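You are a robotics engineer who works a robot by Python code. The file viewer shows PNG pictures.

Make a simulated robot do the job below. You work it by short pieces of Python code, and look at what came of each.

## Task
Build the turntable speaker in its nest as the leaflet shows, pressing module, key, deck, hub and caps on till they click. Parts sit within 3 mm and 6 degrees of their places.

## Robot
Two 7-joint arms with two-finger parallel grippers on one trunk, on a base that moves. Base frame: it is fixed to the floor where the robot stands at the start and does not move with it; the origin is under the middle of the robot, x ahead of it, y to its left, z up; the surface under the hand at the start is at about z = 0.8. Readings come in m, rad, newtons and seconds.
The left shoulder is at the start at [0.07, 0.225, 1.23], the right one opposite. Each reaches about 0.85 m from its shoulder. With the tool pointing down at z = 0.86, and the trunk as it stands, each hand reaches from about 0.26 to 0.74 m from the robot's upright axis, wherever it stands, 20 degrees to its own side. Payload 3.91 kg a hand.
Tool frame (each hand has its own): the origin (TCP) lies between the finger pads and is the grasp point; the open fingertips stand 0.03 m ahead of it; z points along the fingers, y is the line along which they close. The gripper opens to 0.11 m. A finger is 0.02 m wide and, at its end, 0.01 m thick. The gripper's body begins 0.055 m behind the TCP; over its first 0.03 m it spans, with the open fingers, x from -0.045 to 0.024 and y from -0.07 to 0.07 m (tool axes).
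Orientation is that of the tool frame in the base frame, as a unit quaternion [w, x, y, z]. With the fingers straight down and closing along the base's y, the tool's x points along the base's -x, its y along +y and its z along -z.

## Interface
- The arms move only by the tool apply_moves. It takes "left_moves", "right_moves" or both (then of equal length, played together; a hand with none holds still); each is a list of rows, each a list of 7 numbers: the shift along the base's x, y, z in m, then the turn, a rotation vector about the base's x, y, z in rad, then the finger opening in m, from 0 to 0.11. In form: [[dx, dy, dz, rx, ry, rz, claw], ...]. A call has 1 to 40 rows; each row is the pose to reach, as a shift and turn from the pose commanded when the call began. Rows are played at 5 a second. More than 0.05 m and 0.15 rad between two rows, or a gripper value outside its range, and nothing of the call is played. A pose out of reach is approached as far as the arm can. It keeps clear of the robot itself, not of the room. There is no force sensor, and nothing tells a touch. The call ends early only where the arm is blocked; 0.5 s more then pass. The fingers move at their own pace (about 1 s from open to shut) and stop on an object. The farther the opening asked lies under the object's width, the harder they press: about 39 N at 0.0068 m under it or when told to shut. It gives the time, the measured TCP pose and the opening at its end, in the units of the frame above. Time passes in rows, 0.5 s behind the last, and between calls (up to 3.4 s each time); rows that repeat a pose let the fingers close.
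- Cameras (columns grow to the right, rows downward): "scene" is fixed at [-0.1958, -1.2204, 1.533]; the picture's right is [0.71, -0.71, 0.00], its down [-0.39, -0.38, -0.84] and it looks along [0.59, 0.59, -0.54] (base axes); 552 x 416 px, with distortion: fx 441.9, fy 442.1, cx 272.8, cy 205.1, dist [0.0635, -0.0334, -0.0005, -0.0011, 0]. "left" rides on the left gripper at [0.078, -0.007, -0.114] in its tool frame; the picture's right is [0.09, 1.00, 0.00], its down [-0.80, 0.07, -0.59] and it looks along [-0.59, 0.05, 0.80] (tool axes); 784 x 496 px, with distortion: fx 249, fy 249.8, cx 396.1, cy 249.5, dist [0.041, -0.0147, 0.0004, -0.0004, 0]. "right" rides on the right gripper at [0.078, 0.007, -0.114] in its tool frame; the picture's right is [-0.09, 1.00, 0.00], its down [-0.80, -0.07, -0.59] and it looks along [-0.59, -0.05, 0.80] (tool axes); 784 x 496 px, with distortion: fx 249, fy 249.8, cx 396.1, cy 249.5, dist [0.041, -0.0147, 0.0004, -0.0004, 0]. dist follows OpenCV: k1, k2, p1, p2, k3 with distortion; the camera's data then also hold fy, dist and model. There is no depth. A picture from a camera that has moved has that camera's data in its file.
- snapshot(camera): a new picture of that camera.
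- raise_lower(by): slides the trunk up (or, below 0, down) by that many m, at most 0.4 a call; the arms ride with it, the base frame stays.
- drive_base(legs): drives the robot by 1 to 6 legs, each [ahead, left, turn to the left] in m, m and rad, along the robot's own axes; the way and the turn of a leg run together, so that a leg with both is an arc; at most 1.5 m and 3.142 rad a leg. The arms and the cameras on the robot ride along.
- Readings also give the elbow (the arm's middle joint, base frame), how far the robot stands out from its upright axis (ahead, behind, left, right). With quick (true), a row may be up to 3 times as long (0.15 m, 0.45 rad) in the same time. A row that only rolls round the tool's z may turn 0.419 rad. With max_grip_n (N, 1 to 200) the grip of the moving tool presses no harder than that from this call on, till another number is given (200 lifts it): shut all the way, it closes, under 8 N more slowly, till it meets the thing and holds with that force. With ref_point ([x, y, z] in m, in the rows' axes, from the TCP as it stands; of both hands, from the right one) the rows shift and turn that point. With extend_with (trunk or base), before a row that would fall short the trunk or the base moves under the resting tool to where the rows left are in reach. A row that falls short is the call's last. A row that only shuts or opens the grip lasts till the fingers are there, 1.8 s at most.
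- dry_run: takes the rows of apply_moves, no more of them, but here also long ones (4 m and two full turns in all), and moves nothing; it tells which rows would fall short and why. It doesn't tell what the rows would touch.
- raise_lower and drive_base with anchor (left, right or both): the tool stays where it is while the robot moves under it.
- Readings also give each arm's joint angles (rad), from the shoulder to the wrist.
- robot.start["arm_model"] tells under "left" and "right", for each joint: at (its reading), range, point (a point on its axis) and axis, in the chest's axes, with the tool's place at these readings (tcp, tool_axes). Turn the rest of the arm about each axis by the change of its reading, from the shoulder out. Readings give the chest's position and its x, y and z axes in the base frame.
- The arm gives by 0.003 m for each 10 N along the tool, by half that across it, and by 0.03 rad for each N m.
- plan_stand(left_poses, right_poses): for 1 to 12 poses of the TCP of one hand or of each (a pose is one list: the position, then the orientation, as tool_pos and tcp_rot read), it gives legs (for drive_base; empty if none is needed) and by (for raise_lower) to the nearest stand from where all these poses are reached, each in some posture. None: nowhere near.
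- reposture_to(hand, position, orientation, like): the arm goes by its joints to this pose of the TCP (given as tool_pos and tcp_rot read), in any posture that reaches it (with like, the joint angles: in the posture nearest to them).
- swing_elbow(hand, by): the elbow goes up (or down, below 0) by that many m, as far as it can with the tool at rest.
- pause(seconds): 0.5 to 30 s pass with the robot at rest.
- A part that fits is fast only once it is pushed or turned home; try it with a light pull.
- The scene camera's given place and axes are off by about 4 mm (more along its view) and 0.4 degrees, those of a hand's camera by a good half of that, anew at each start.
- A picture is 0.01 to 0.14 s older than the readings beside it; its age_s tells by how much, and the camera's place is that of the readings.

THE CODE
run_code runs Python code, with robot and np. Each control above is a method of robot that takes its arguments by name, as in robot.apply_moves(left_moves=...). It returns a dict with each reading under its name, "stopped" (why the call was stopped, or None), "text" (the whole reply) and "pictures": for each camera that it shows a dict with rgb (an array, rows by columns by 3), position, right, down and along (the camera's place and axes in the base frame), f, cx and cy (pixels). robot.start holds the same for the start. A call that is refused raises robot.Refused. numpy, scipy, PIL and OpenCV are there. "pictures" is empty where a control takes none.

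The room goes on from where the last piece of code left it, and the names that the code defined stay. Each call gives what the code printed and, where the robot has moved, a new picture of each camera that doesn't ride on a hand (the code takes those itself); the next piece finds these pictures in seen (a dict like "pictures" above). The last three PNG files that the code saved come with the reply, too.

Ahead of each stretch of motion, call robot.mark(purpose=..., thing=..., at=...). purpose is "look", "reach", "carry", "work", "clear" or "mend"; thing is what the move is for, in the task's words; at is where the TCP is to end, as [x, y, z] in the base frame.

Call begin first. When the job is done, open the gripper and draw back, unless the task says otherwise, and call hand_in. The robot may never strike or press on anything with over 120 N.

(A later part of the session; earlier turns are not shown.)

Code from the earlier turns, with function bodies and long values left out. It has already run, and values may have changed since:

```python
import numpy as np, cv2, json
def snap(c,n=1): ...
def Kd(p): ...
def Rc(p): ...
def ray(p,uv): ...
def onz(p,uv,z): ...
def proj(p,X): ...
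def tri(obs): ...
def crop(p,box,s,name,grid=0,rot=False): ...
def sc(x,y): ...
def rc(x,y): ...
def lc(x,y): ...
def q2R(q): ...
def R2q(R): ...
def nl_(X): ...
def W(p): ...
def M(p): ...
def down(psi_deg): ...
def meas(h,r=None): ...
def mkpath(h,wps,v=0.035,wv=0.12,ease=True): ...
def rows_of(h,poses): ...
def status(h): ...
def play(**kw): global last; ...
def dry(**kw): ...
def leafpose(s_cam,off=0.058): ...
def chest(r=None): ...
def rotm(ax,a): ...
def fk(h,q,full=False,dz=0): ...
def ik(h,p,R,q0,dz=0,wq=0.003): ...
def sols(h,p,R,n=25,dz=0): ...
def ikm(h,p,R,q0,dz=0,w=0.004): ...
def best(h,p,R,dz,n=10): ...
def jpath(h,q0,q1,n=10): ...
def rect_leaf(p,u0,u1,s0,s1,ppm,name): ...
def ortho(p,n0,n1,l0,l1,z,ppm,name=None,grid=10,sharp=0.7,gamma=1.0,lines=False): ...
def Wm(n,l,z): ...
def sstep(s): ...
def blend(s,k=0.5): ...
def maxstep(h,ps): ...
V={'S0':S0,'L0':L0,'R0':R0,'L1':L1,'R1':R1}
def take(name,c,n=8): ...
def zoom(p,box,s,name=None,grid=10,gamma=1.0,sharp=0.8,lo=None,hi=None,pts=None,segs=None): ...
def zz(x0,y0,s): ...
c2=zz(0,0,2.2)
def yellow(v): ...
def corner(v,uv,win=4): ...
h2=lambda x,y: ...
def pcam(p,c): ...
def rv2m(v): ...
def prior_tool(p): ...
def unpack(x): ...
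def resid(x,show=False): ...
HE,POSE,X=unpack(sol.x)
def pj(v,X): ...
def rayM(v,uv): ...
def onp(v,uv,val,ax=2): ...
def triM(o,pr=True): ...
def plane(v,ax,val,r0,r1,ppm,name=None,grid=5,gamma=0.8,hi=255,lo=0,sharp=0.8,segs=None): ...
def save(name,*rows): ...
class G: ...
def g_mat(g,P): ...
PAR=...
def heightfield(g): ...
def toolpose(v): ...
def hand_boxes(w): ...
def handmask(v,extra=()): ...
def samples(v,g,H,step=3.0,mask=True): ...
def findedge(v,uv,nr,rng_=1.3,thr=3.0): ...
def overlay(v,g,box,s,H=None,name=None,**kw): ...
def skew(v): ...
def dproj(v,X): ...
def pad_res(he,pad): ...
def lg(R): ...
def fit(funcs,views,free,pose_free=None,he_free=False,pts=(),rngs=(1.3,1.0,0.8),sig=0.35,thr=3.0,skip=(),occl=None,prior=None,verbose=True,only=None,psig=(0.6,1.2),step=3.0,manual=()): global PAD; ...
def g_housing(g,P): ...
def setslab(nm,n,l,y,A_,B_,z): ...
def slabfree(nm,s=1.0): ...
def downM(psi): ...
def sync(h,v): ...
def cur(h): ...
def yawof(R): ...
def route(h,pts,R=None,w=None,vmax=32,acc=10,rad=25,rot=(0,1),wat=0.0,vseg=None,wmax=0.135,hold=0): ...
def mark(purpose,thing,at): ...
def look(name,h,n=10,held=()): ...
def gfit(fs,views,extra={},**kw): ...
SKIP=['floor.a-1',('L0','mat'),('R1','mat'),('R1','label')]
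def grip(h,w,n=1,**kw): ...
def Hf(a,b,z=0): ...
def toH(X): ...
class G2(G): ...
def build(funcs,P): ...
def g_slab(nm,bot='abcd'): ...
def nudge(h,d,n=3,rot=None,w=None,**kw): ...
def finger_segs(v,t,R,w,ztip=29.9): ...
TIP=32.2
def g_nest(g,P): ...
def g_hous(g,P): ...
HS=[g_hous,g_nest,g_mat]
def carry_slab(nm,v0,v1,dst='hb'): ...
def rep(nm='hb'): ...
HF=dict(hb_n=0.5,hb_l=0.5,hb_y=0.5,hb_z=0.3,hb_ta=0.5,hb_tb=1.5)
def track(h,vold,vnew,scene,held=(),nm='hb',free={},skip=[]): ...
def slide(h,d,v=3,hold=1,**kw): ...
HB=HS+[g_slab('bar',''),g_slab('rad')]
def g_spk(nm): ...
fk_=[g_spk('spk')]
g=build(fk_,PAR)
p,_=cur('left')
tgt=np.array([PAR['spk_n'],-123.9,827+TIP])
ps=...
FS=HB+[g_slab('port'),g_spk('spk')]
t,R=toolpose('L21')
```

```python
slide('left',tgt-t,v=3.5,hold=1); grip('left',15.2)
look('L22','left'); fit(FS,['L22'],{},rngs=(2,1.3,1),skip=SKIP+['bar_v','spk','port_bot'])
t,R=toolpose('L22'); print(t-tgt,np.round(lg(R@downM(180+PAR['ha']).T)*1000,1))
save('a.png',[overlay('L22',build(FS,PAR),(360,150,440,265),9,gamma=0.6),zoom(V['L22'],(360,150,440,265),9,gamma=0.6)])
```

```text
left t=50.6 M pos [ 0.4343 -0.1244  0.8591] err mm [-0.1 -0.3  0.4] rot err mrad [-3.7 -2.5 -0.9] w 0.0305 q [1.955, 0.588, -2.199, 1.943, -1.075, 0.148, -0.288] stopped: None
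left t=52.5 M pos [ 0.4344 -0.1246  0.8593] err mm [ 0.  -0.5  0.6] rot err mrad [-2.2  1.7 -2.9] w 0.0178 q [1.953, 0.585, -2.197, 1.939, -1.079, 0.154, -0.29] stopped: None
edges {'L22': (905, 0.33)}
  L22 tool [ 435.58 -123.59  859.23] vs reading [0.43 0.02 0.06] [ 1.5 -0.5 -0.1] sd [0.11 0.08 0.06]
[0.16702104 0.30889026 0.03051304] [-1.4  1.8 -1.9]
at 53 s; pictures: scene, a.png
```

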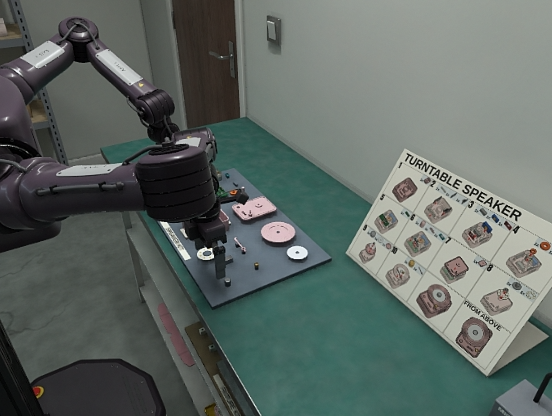

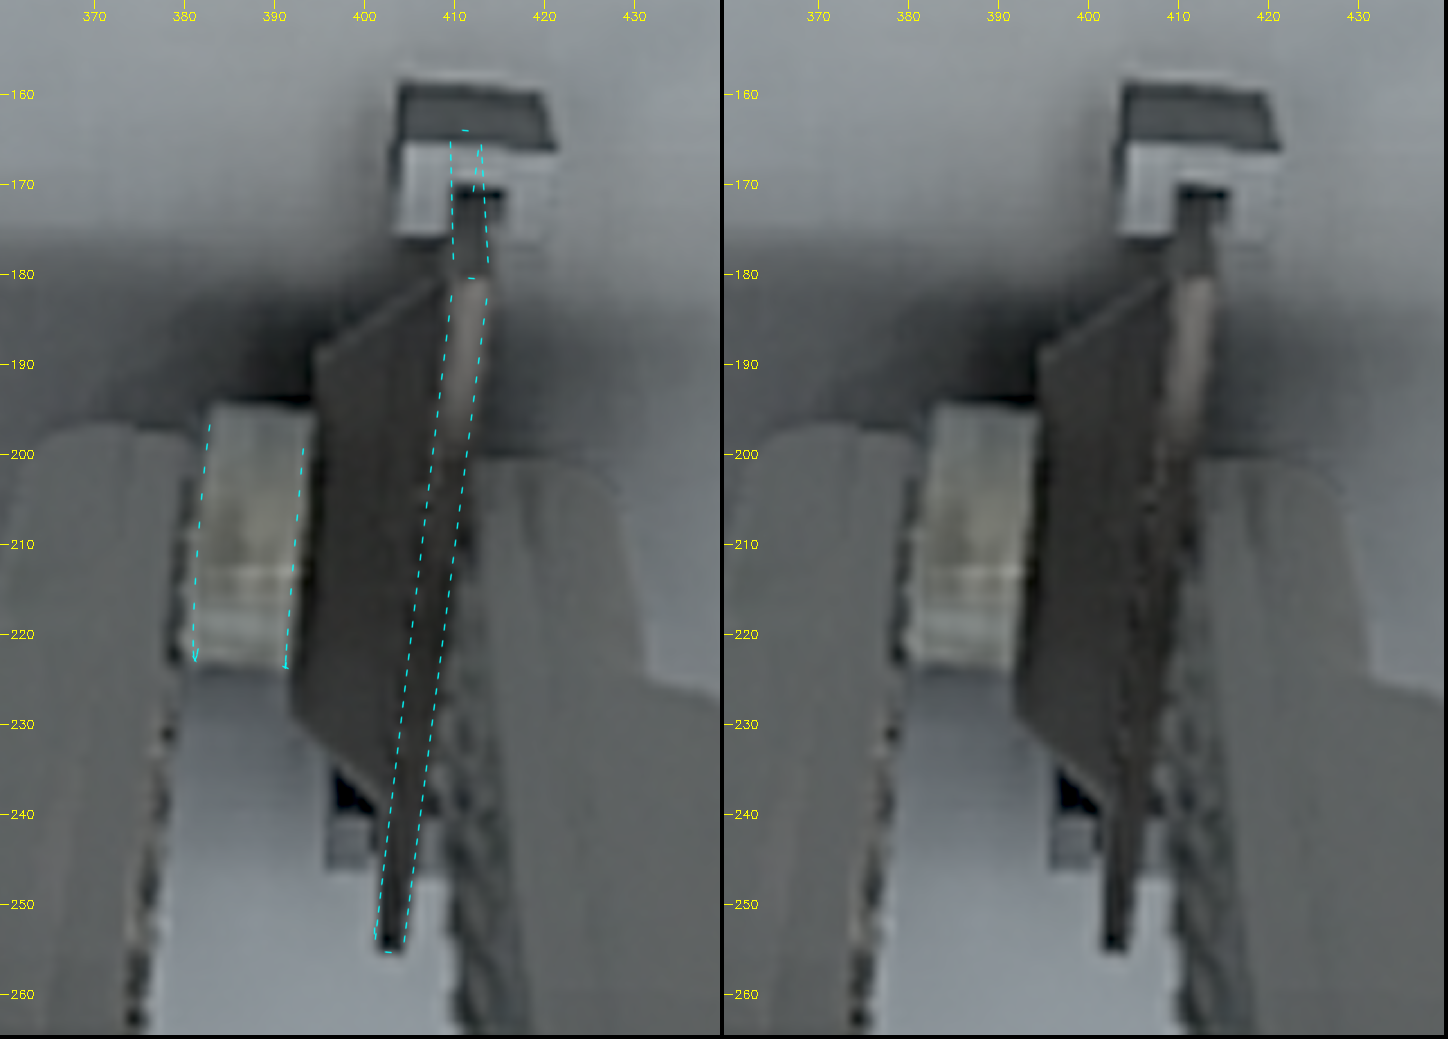

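```python
sync('left','L22'); p,_=cur('left')
tgt=Hf(PAR['sa']+0.1,-27.2,885.8)
ps=route('left',[(p[0],p[1],903),(tgt[0],tgt[1],903),tgt],180+PAR['ha'],rad=[14,6],rot=(0.25,0.8),vseg=[12,28,8],hold=1)
print(len(ps),maxstep('left',ps))
mark('carry','speaker',Hf(PAR['sa'],-29.3,879)); play(left=ps)
HELD=[(-27,27,5,10,20,51),(-22,22,-9,8,22,49)]
look('L23','left',held=HELD); look('R23','right')
fit(HB,['L23'],{},rngs=(2,1.3,1),skip=SKIP+['bar_v']); V['R23']['others']=[(*toolpose('L23'),17.8)]
fit(HB,['R23'],{},rngs=(2,1.3,1),skip=SKIP+['bar_v','rad','mring','rim_i.b-1','wt','bat'])
carry_slab('spk','L22','L23'); rep(); V['L23']['held']=(); fh=[g_spk('hb')]
g=build(fh+HB,PAR); save('a.png',[overlay('L23',g,(370,135,440,265),9,gamma=0.7),zoom(V['L23'],(370,135,440,265),9,gamma=0.7)]); overlay('R23',g,(0,20,160,200),7,name='b.png',gamma=0.7)
```

```text
14 (np.float64(0.027387795859770896), 0.000695840245737378)
left t=56.4 M pos [ 0.4762 -0.2996  0.886 ] err mm [-3.7  0.1  0.2] rot err mrad [-1.7 -2.2 -0.9] w 0.0178 q [1.885, 0.047, -2.04, 1.492, -1.136, 0.34, -0.134] stopped: None
edges {'L23': (621, 0.25)}
  L23 tool [ 478.1  -299.56  885.44] vs reading [0.87 0.24 0.33] [-0.7 -0.7  0.3] sd [0.14 0.08 0.11]
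edges {'R23': (453, 0.35)}
  R23 tool [ 401.79 -465.65  889.76] vs reading [-0.1   0.28 -0.55] [ 0.1  0.  -0.7] sd [0.21 0.14 0.11]
top [  8.32 -34.55 863.55] bottom [  8.44 -35.57 835.87] yaw rel 0.25 ta 0.24 tb -2.11
at 56 s; pictures: scene, a.png, b.png
```

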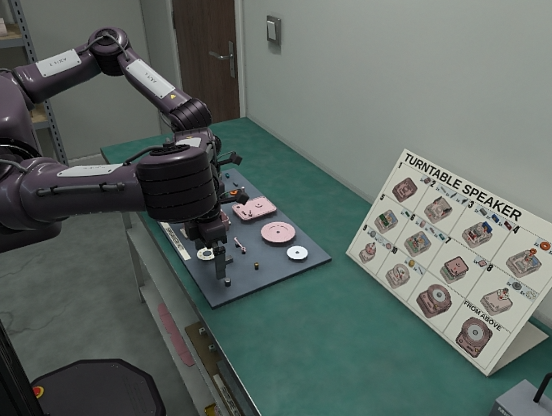

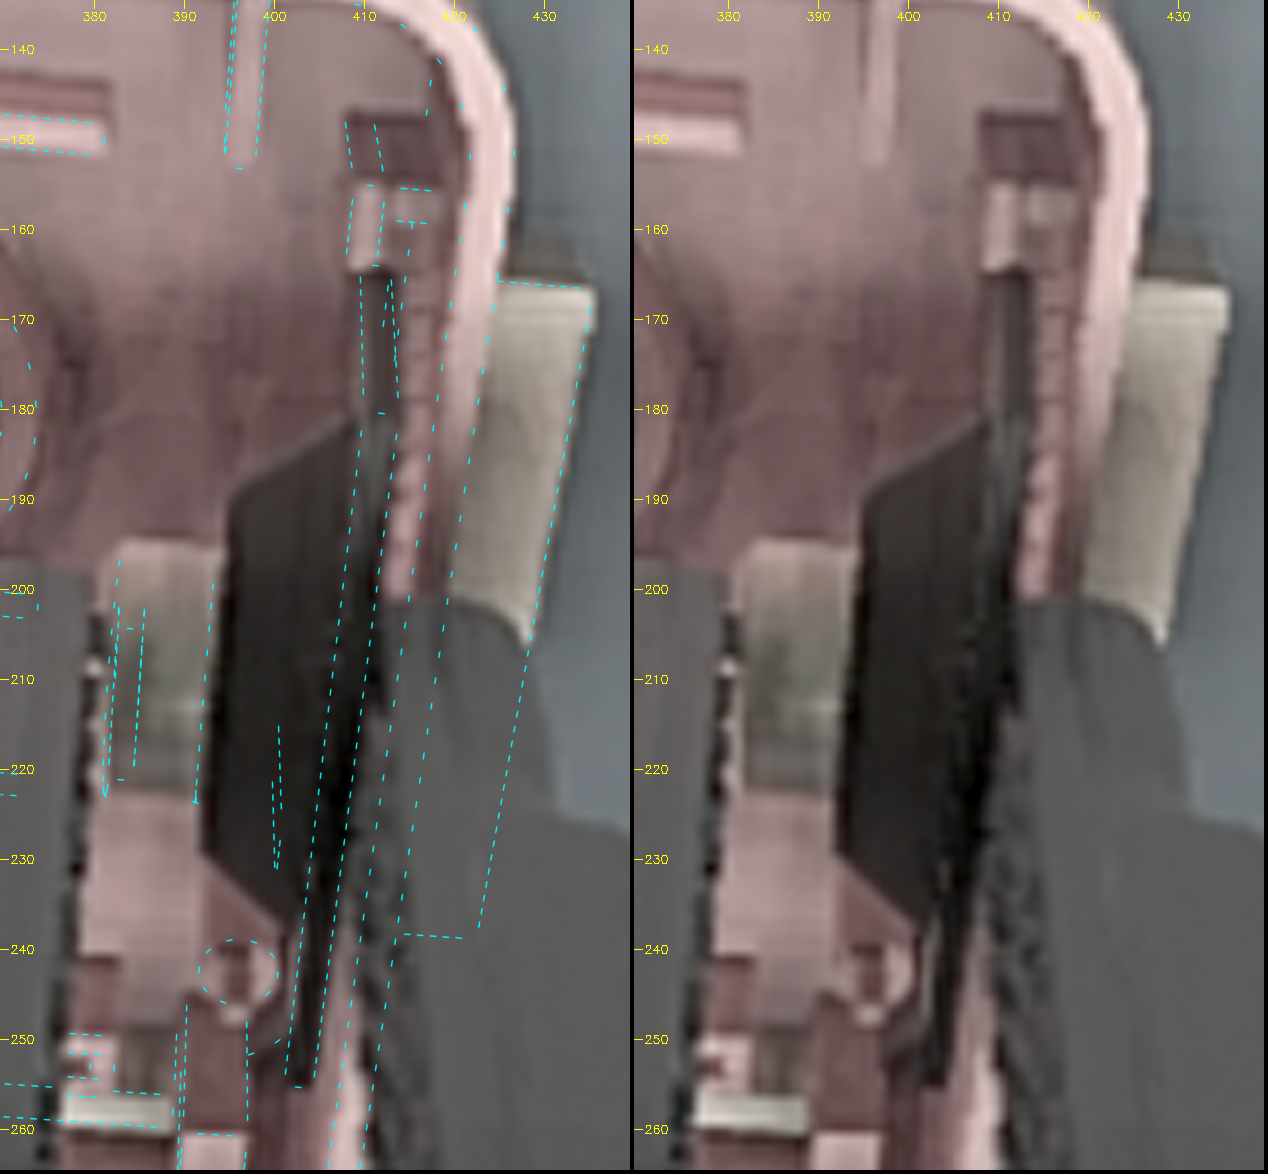

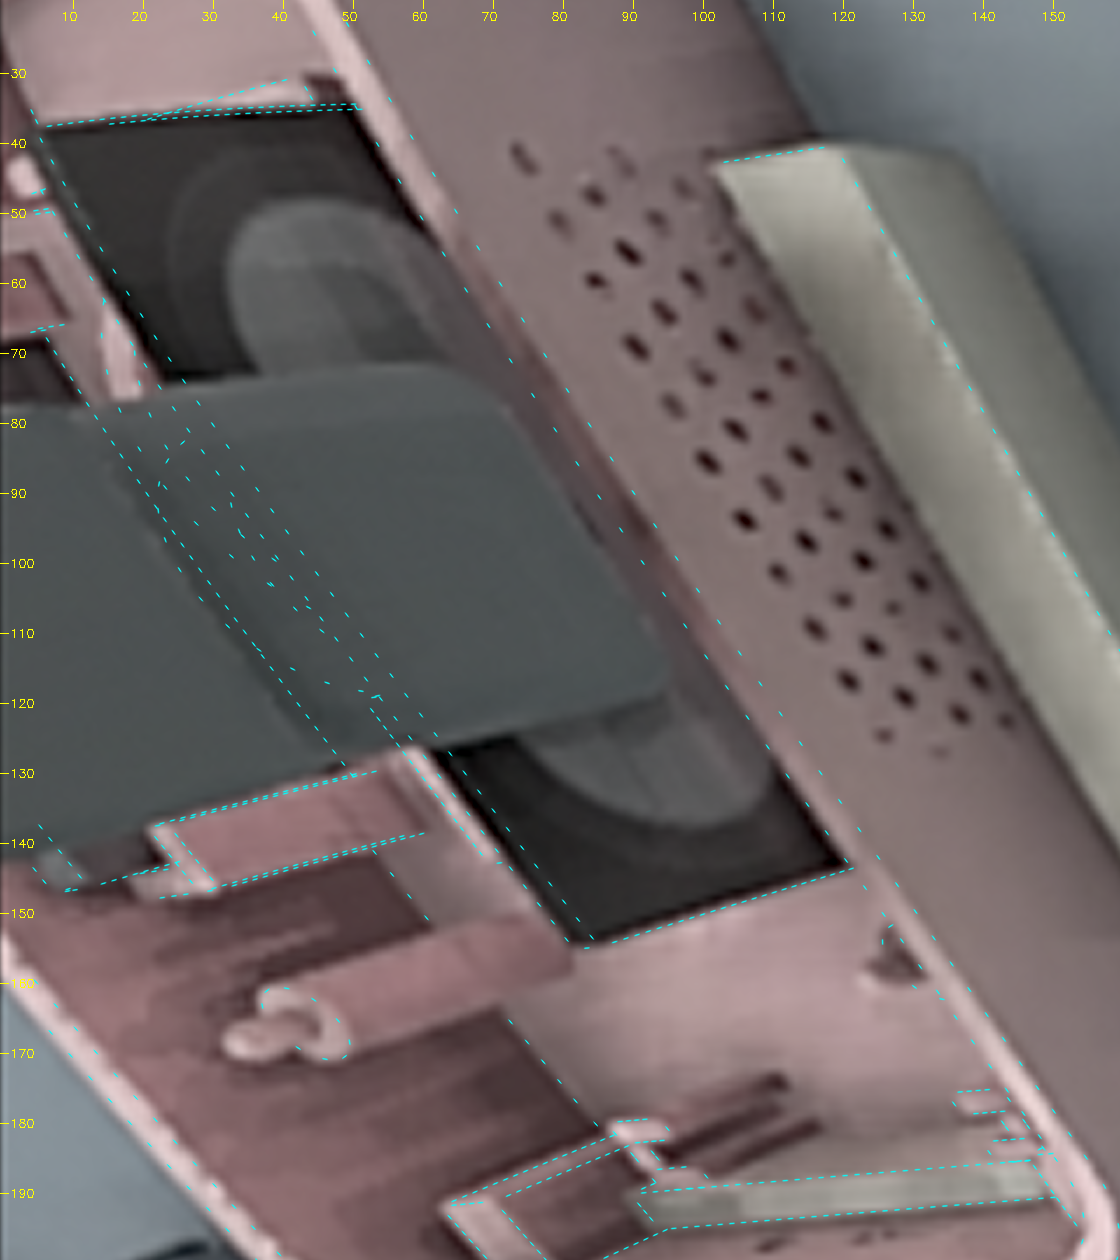

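```python
fit(fh,['L23','R23'],HF,pose_free=[],step=1.5,thr=1.5,occl=HB+fh,rngs=(1,0.8),skip=['hb_m']); top,bot=rep()
nudge('left',(PAR['sa']-bot[0],-37.9-bot[1],-0.3),n=3)
top,bot=track('left','L23','L24',HB,held=HELD)
g=build(fh+HB,PAR); save('a.png',[overlay('L24',g,(390,145,435,205),14,gamma=0.7),zoom(V['L24'],(390,145,435,205),14,gamma=0.7)])
```

```text
edges {'L23': (52, 0.22), 'R23': (96, 0.18)}
hb_n=478.12(0.06)  hb_l=-307.41(0.07)  hb_y=-0.23(0.16)  hb_z=863.63(0.08)  hb_ta=0.18(0.19)  hb_tb=-2.89(0.36)
top [  8.41 -34.83 863.63] bottom [  8.49 -36.23 835.97] yaw rel -0.01 ta 0.18 tb -2.89
left t=57.4 M pos [ 0.4803 -0.3007  0.8857] err mm [-1.1  0.7  0.2] rot err mrad [-1.7 -2.2 -0.9] w 0.0178 q [1.883, 0.04, -2.042, 1.478, -1.138, 0.347, -0.141] stopped: None
edges {'L24': (603, 0.27)}
  L24 tool [ 480.81 -300.6   885.81] vs reading [0.24 0.17 0.38] [ 0.2 -0.6 -0.5] sd [0.14 0.08 0.11]
top [ 11.12 -35.87 864.  ] bottom [ 11.2  -37.27 836.34] yaw rel 0.01 ta 0.16 tb -2.90
at 57 s; pictures: scene, a.png
```

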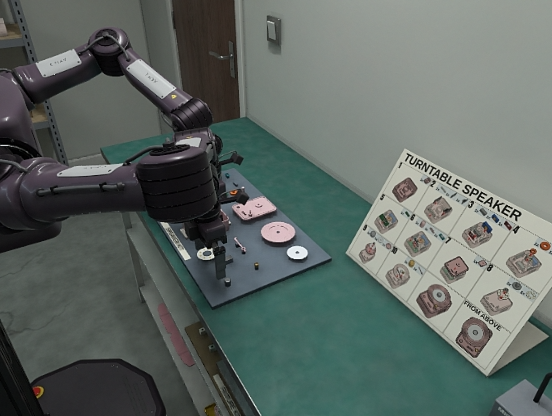

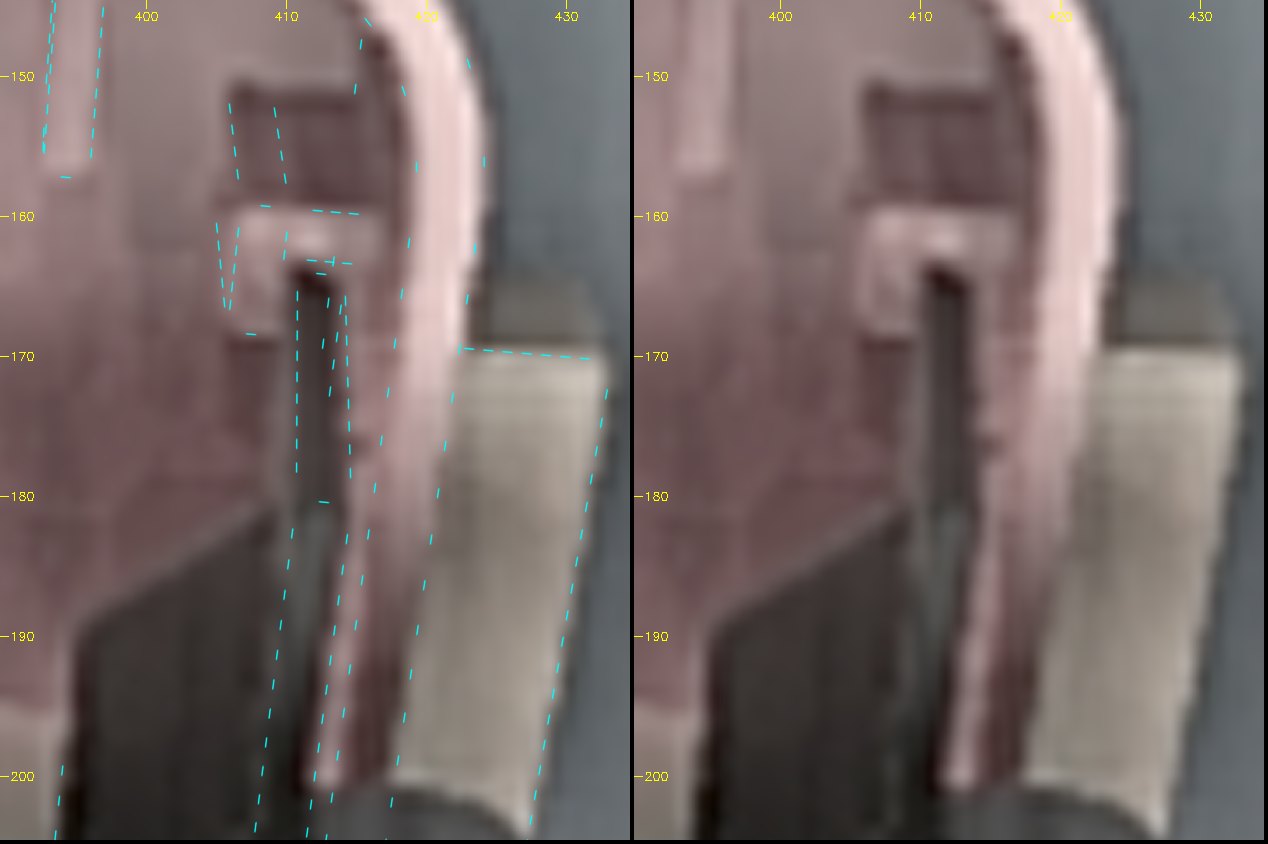

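```python
fit(fh,['L24'],dict(hb_l=0.5,hb_y=0.3,hb_tb=0.5),pose_free=[],step=1.5,thr=1.5,occl=HB+fh,rngs=(1.2,0.8),skip=['hb_m','hb_bot']); top,bot=rep()
nudge('left',(PAR['sa']-bot[0],-37.8-bot[1],-0.7),n=5)
top,bot=track('left','L24','L25',HB,held=HELD)
g=build(fh+HB,PAR); save('a.png',[overlay('L25',g,(390,145,435,205),14,gamma=0.7),zoom(V['L25'],(390,145,435,205),14,gamma=0.7)])
```

```text
edges {'L24': (50, 0.19)}
hb_l=-308.43(0.07)  hb_y=-0.13(0.16)  hb_tb=-2.56(0.33)
top [ 11.12 -35.84 864.  ] bottom [ 11.2  -37.08 836.33] yaw rel 0.09 ta 0.16 tb -2.56
left t=58.5 M pos [ 0.4787 -0.3017  0.884 ] err mm [-1.6  0.5 -0.8] rot err mrad [-1.7 -2.2 -0.9] w 0.0178 q [1.881, 0.038, -2.04, 1.482, -1.136, 0.342, -0.136] stopped: None
edges {'L25': (598, 0.28)}
  L25 tool [ 479.34 -301.62  884.63] vs reading [ 0.4  -0.12  0.76] [ 0.7 -0.6  0.4] sd [0.14 0.08 0.11]
top [  9.65 -36.87 862.82] bottom [  9.71 -38.11 835.15] yaw rel 0.09 ta 0.13 tb -2.57
at 59 s; pictures: scene, a.png
```

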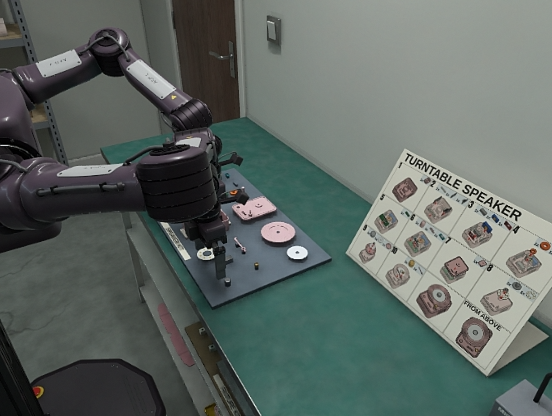

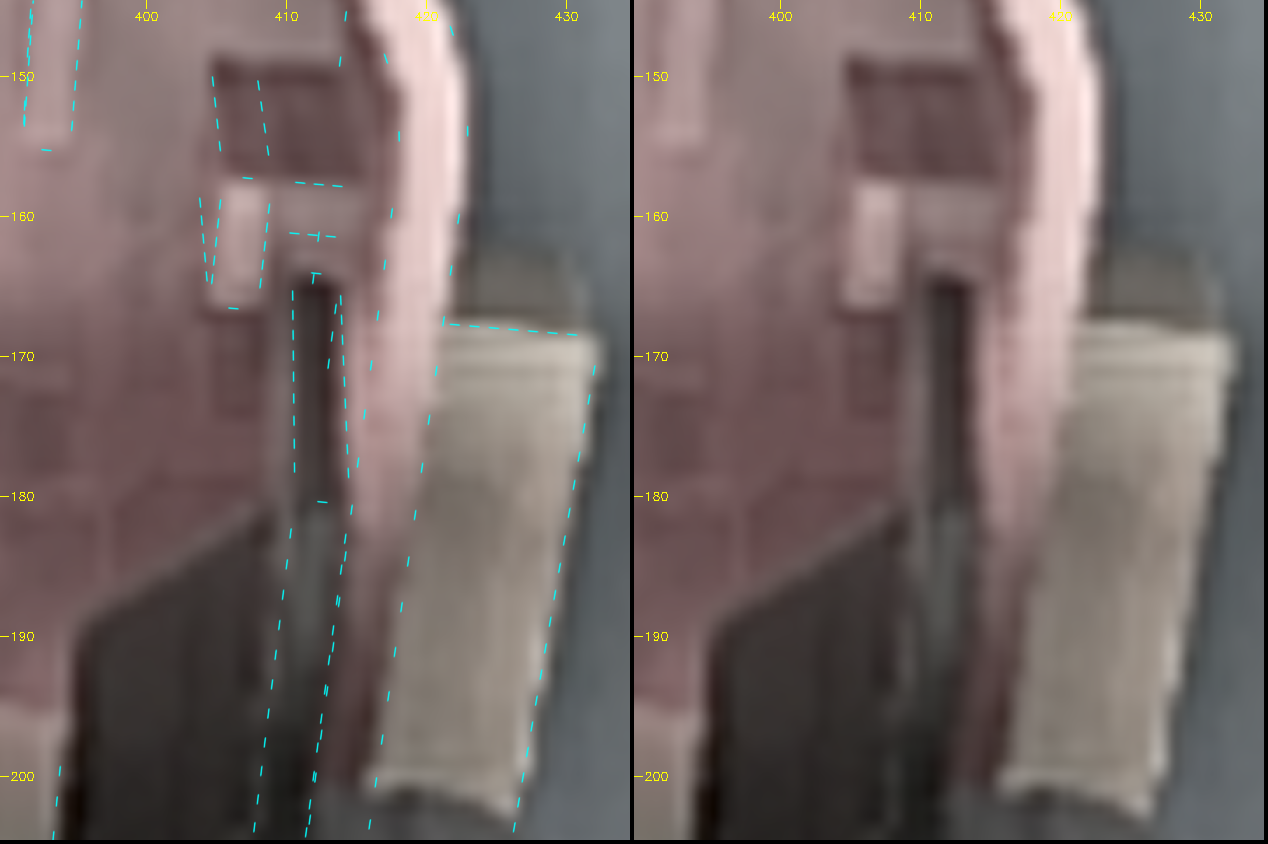

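```python
slide('left',(0.25,0.1,879.1-toolpose('L25')[0][2]),v=1.8,hold=2)
top,bot=track('left','L25','L26',HB,held=HELD,free=dict(hn=0.3,hl=0.3,ha=0.2))
look('R26','right'); V['R26']['others']=[(*toolpose('L26'),17.8)]; fit(HB,['R26'],{},rngs=(2,1.3,1),skip=SKIP+['bar_v','rad','mring','wt','bat'])
g=build(fh+HB,PAR); save('a.png',[overlay('L26',g,(390,145,435,265),8,gamma=0.7),overlay('R26',g,(0,20,160,180),6,gamma=0.7)])
```

```text
left t=59.8 M pos [ 0.4781 -0.3013  0.8782] err mm [-2.3  0.8 -1.1] rot err mrad [-1.7 -2.2 -0.9] w 0.0178 q [1.869, 0.037, -2.047, 1.475, -1.129, 0.335, -0.138] stopped: None
edges {'L26': (598, 0.27)}
hn=469.88(0.09)  hl=-272.38(0.06)  ha=-0.28(0.07)
  L26 tool [ 479.97 -301.21  878.67] vs reading [ 0.74 -0.1   0.38] [-0.7 -0.3 -0.4] sd [0.16 0.12 0.11]
top [ 10.29 -36.61 856.86] bottom [ 10.37 -37.85 829.19] yaw rel 0.12 ta 0.16 tb -2.57
edges {'R26': (412, 0.31)}
  R26 tool [ 401.9  -465.51  889.95] vs reading [ 0.    0.42 -0.35] [-0.3  0.5 -0.7] sd [0.22 0.15 0.11]
at 60 s; pictures: scene, a.png
```

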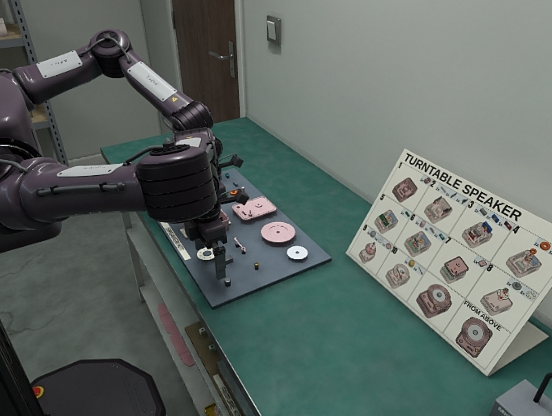

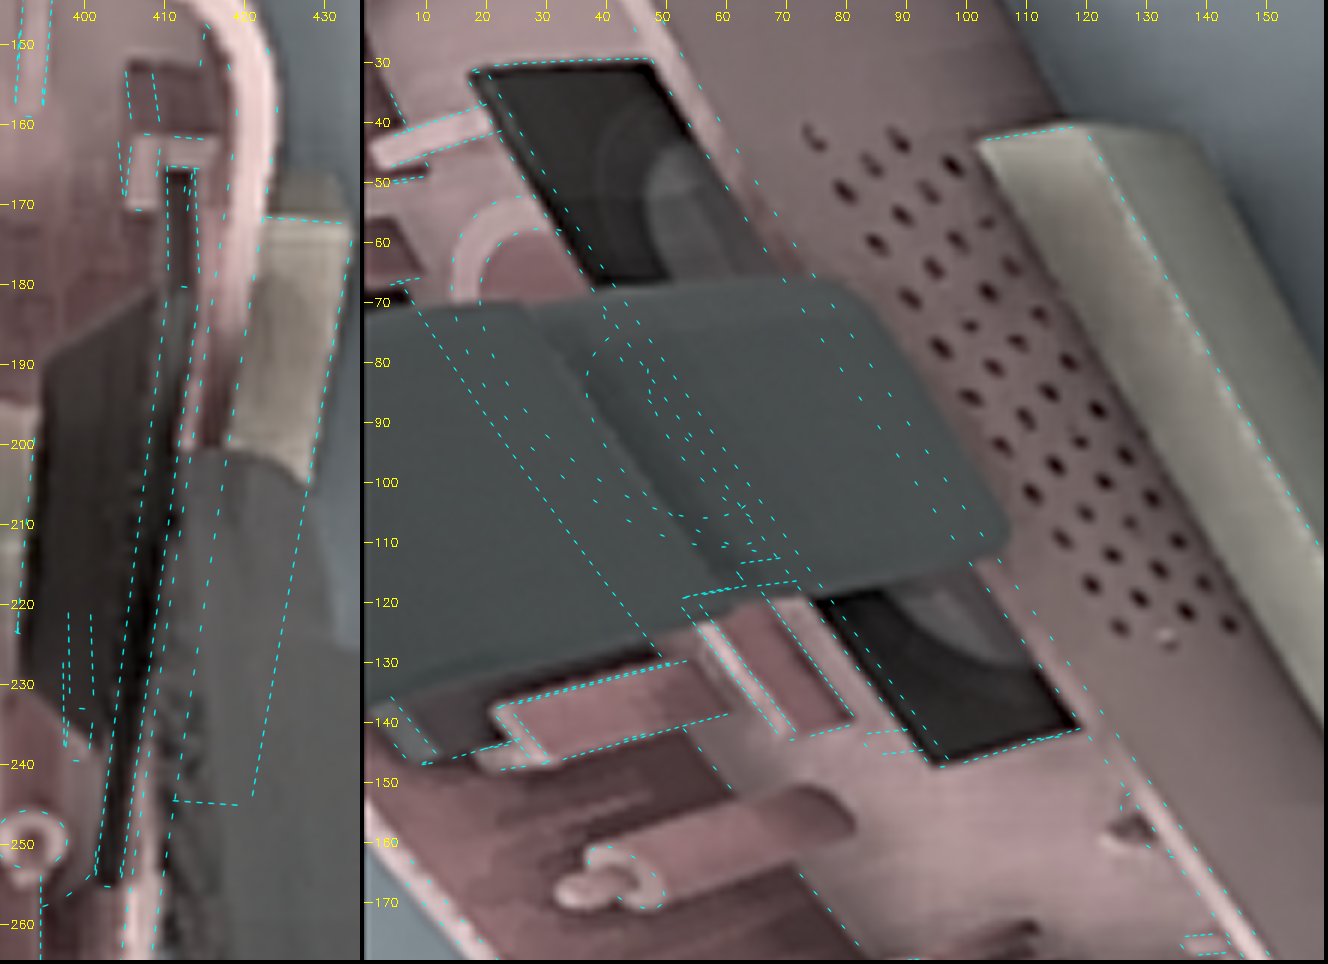

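```python
mark('clear','speaker',cur('left')[0]); grip('left',23)
look('L27','left'); look('R27','right')
c=Hf(PAR['sa'],-37.0,841.4); setslab('spk',c[0],c[1],PAR['ha'],PAR['spk_A'],PAR['spk_B'],841.4); PAR.update(spk_ta=0,spk_tb=-3)
fit(HB,['L27','R27'],dict(hn=0.3,hl=0.3,ha=0.2),rngs=(2,1.3,1),skip=SKIP+['bar_v','srib_v','wtend'])
fit([g_spk('spk')],['L27','R27'],dict(spk_n=0.5,spk_l=1,spk_z=1.5,spk_tb=3),pose_free=[],rngs=(2,1.3,1),occl=HB+[g_spk('spk')],thr=2); rep('spk')
g=build(HB+[g_spk('spk')],PAR); save('a.png',[overlay('L27',g,(370,145,435,265),8,gamma=0.7),zoom(V['L27'],(370,145,435,265),8,gamma=0.7),overlay('R27',g,(0,20,140,180),5,gamma=0.7)])
```

```text
left t=60.6 M pos [ 0.4784 -0.3017  0.8785] err mm [-2.1  0.3 -0.8] rot err mrad [-1.7 -2.2 -0.9] w 0.0229 q [1.869, 0.033, -2.047, 1.471, -1.131, 0.337, -0.14] stopped: None
edges {'L27': (640, 0.31), 'R27': (479, 0.29)}
hn=469.78(0.05)  hl=-272.34(0.05)  ha=-0.29(0.05)
  L27 tool [ 480.06 -301.61  878.83] vs reading [ 0.27 -0.11  0.29] [ 0.7 -0.1  0.1] sd [0.14 0.11 0.11]
  R27 tool [ 401.85 -465.38  889.99] vs reading [-0.03  0.49 -0.36] [-0.8  0.4 -0.4] sd [0.21 0.14 0.11]
edges {'L27': (76, 0.29), 'R27': (19, 0.64)}
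spk_n=479.87(0.18)  spk_l=-309.34(0.07)  spk_z=841.27(0.12)  spk_tb=-1.16(0.70)
top [ 10.28 -36.95 841.27] bottom [ 10.28 -37.51 813.58] yaw rel 0.01 ta 0.00 tb -1.16
at 61 s; pictures: scene, a.png
```

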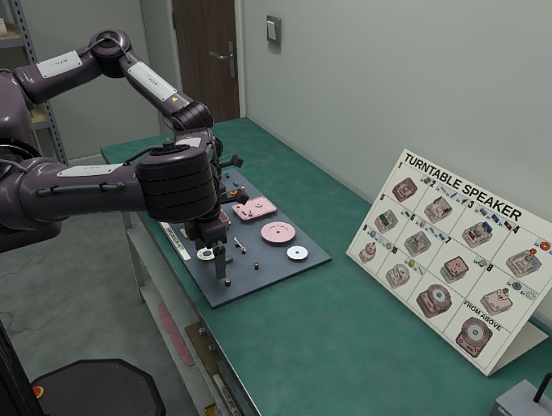

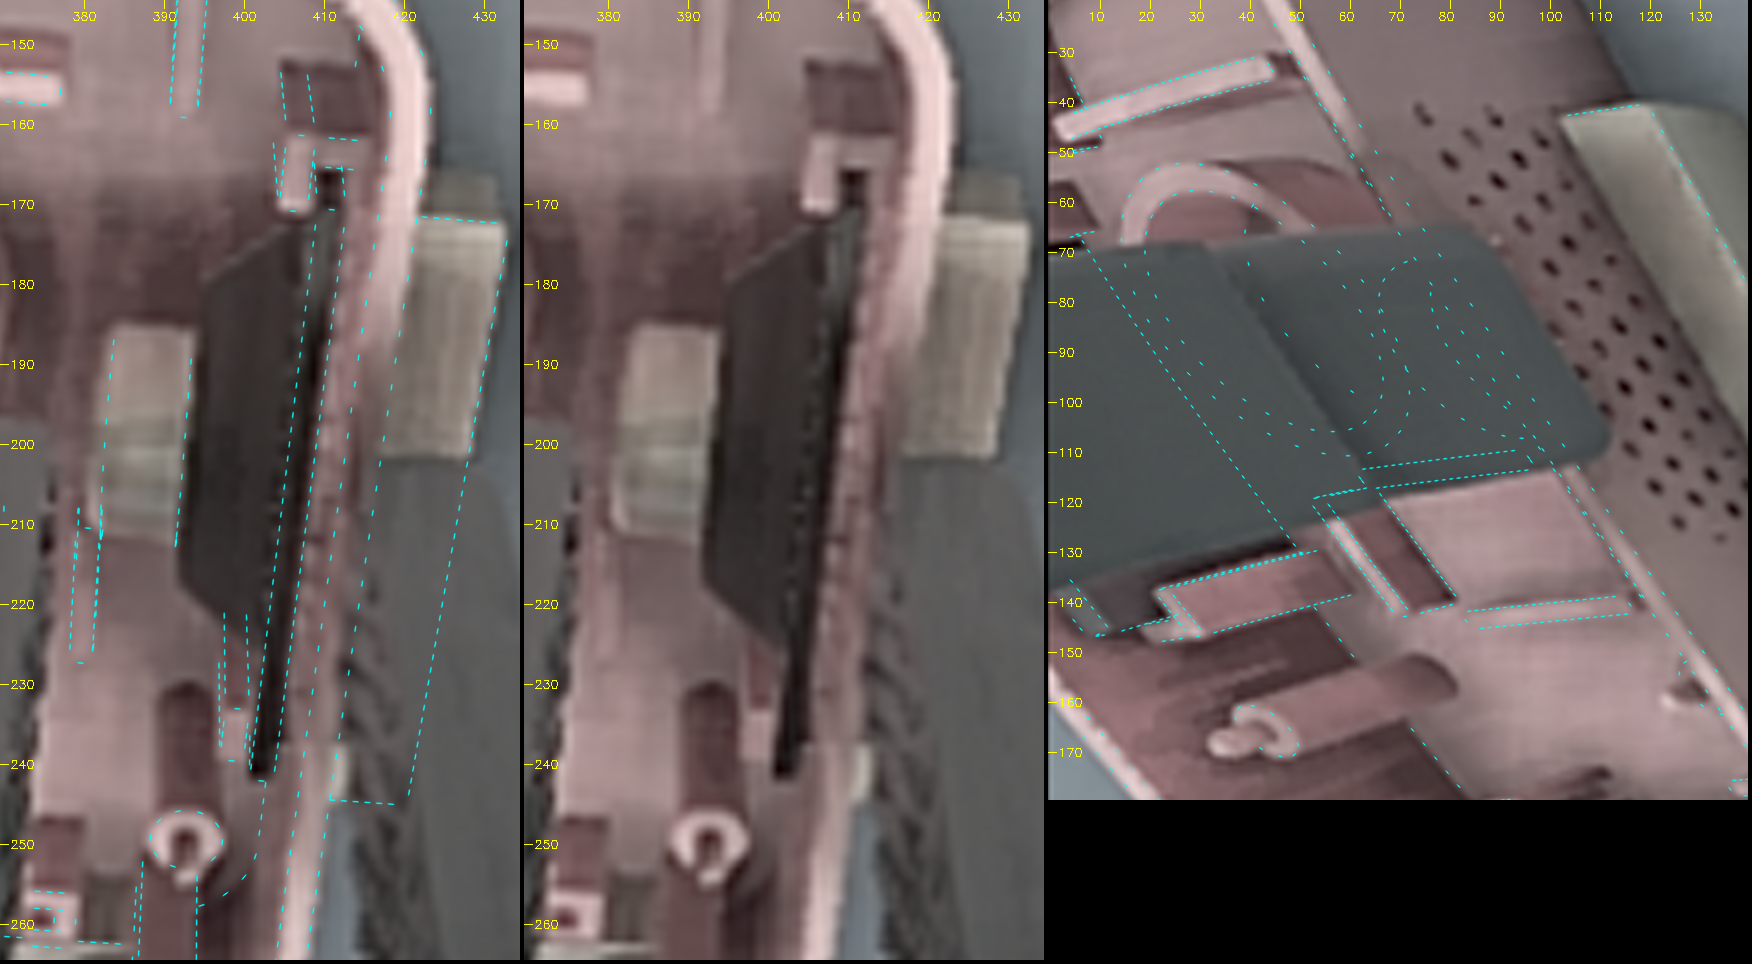

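```python
HB=HS+[g_slab('bar',''),g_slab('rad'),g_spk('spk')]
ws=[triM({'R3':h2(638,170),'L3':h2(1273,281),'L2':c2(1284,274)}),triM({'R3':h2(680,164),'L3':h2(1314,290),'L2':c2(1316,279)}),triM({'R3':h2(668,294),'L3':h2(1220,390),'L2':c2(1244,371)})]
c=(ws[1]+ws[2])/2; setslab('wt',c[0],c[1],-0.2,36,14,c[2])
setslab('bat',515.6,-41.3,89.8,48,12,830)
fit([g_slab('wt')],['R0','L1','R1','L2','L3','R2','R3'],slabfree('wt',1.5),pose_free=[],rngs=(2,1.3,1,0.8),step=2)
fit([g_slab('bat')],['L0','R0','L1','L4','L5','L14','L21'],slabfree('bat',2),pose_free=[],rngs=(3,2,1.3,1),step=2)
g=build([g_slab('wt'),g_slab('bat')],PAR)
save('a.png',[overlay('R3',g,(300,70,370,160),6,gamma=0.7),overlay('L3',g,(585,130,670,205),6,gamma=0.7),overlay('L0',g,(280,120,335,165),10,gamma=0.7)],[overlay('L4',g,(370,20,500,90),6,gamma=0.7),overlay('L21',g,(150,0,310,70),6,gamma=0.7)])
```

```text
[ 471.2 -427.7  820.1] {'R3': [-0.2, -2.5], 'L3': [0.0, 1.5], 'L2': [-1.0, 0.4]}
[ 470.8 -440.7  821.7] {'R3': [-0.1, -0.6], 'L3': [-0.4, -0.0], 'L2': [0.1, 0.4]}
[ 435.3 -428.8  824.1] {'R3': [0.0, 0.4], 'L3': [0.1, -0.3], 'L2': [0.1, -0.1]}
edges {'R0': (54, 0.21), 'L1': (43, 0.17), 'R1': (53, 0.23), 'L2': (93, 0.15), 'L3': (123, 0.25), 'R2': (88, 0.28), 'R3': (114, 0.38)}
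wt_n=453.04(0.04)  wt_l=-434.11(0.04)  wt_y=0.77(0.19)  wt_A=35.30(0.07)  wt_B=13.00(0.07)  wt_z=822.74(0.08)
edges {'L0': (53, 0.48), 'R0': (61, 0.33), 'L1': (47, 0.25), 'L4': (113, 0.45), 'L5': (154, 0.67), 'L14': (122, 0.44), 'L21': (131, 0.66)}
bat_n=515.54(0.02)  bat_l=-40.48(0.03)  bat_y=89.89(0.06)  bat_A=46.42(0.06)  bat_B=11.48(0.03)  bat_z=833.36(0.09)
at 61 s; pictures: a.png
```

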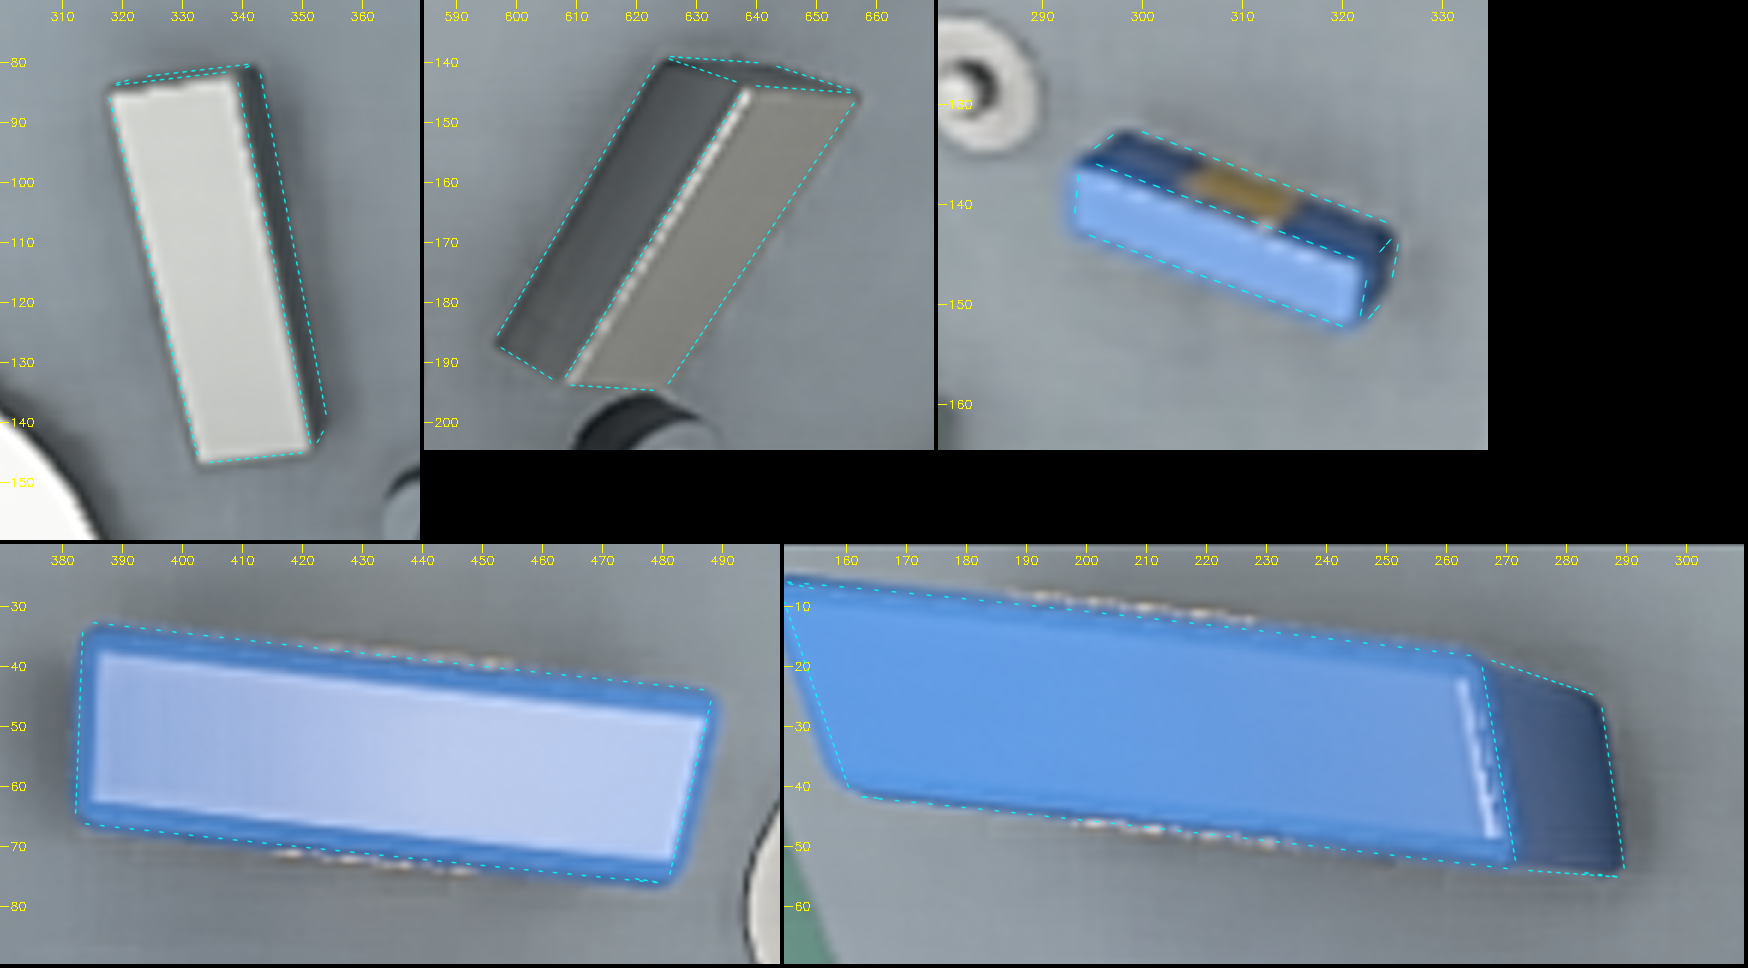

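```python
sync('left','L27'); sync('right','R27'); p,_=cur('left')
tb_=np.array([PAR['bat_n']-6.1,PAR['bat_l']+0.2,828.1+TIP]); tw_=np.array([PAR['wt_n'],PAR['wt_l']+0.2,818.2+TIP])
pl_=route('left',[(p[0],p[1],890),(tb_[0],tb_[1],890),tb_+[0,0,12]],180+PAR['bat_y']-90,w=58,wat=0.1,rad=[6,12],vseg=[10,32,10],hold=1)
pr_=route('right',[(tw_[0],tw_[1],880),tw_+[0,0,10]],180+PAR['wt_y'],w=24,rad=12,vmax=9,hold=1)
print(len(pl_),len(pr_)); mark('reach','weight',tw_)
play(left=pl_,right=pr_)
look('L28','left'); look('R28','right')
def g_disc(nm,n=24):
    def f(g,P):
        g.frame(P[nm+'_n'],P[nm+'_l'],0,P.get(nm+'_ta',0),P.get(nm+'_tb',0),P[nm+'_z']); g.cyl(nm,0,0,P[nm+'_r'],P[nm+'_z'],P.get(nm+'_ri'),n=n)
    return f
def setdisc(nm,n,l,z,r,ri=None):
    PAR.update({nm+'_n':n,nm+'_l':l,nm+'_z':z,nm+'_r':r})
    if ri: PAR[nm+'_ri']=ri
def discfree(nm,s=1): return {k:1.5*s for k in (nm+'_n',nm+'_l',nm+'_z',nm+'_r',nm+'_ri') if k in PAR}
setdisc('led',424,-388,820.5,26,10.7); fit([g_disc('led',36)],['L2','L3','R2','R3','R0','L1'],discfree('led'),pose_free=[],rngs=(2,1.3,1))
RS=HB+[g_disc('led',36)]
fit(RS+[g_slab('wt')],['R28'],{},rngs=(2,1.3,1),skip=SKIP+['bar_v'])
t,R=toolpose('R28'); print(t-tw_,np.round(lg(R@downM(180+PAR['wt_y']).T)*1000,1))
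overlay('R28',build(RS+[g_slab('wt')],PAR),(260,130,480,280),6,name='a.png',gamma=0.7); zoom(V['L28'],(200,0,784,290),3,'b.png',grid=20)
```

```text
14 11
left t=64.4 M pos [ 0.5096 -0.041   0.8727] err mm [ 0.1 -0.7  0.4] rot err mrad [-1.7 -2.2 -2.9] w 0.0579 q [1.93, 0.691, -2.189, 1.662, -1.161, 0.236, -0.648] stopped: None
right t=64.4 M pos [ 0.4519 -0.4344  0.86  ] err mm [-1.1 -0.5 -0.4] rot err mrad [-3.7 -2.5 -2. ] w 0.0239 q [1.824, 0.661, -2.032, 1.871, -1.223, 0.094, -0.393] stopped: None
edges {'L2': (72, 0.16), 'L3': (66, 0.13), 'R2': (72, 0.14), 'R3': (72, 0.15), 'R0': (72, 0.15), 'L1': (72, 0.16)}
led_n=424.13(0.03)  led_l=-387.82(0.02)  led_z=820.66(0.05)  led_r=25.15(0.02)  led_ri=10.96(0.02)
edges {'R28': (931, 0.4)}
  R28 tool [ 452.55 -434.11  860.04] vs reading [ 0.84 -0.51  0.73] [-0.7 -0.3 -0.1] sd [0.12 0.08 0.07]
[-0.49588671 -0.20047019  9.64475765] [-3.4 -2.  -3.9]
at 64 s; pictures: scene, a.png, b.png
```

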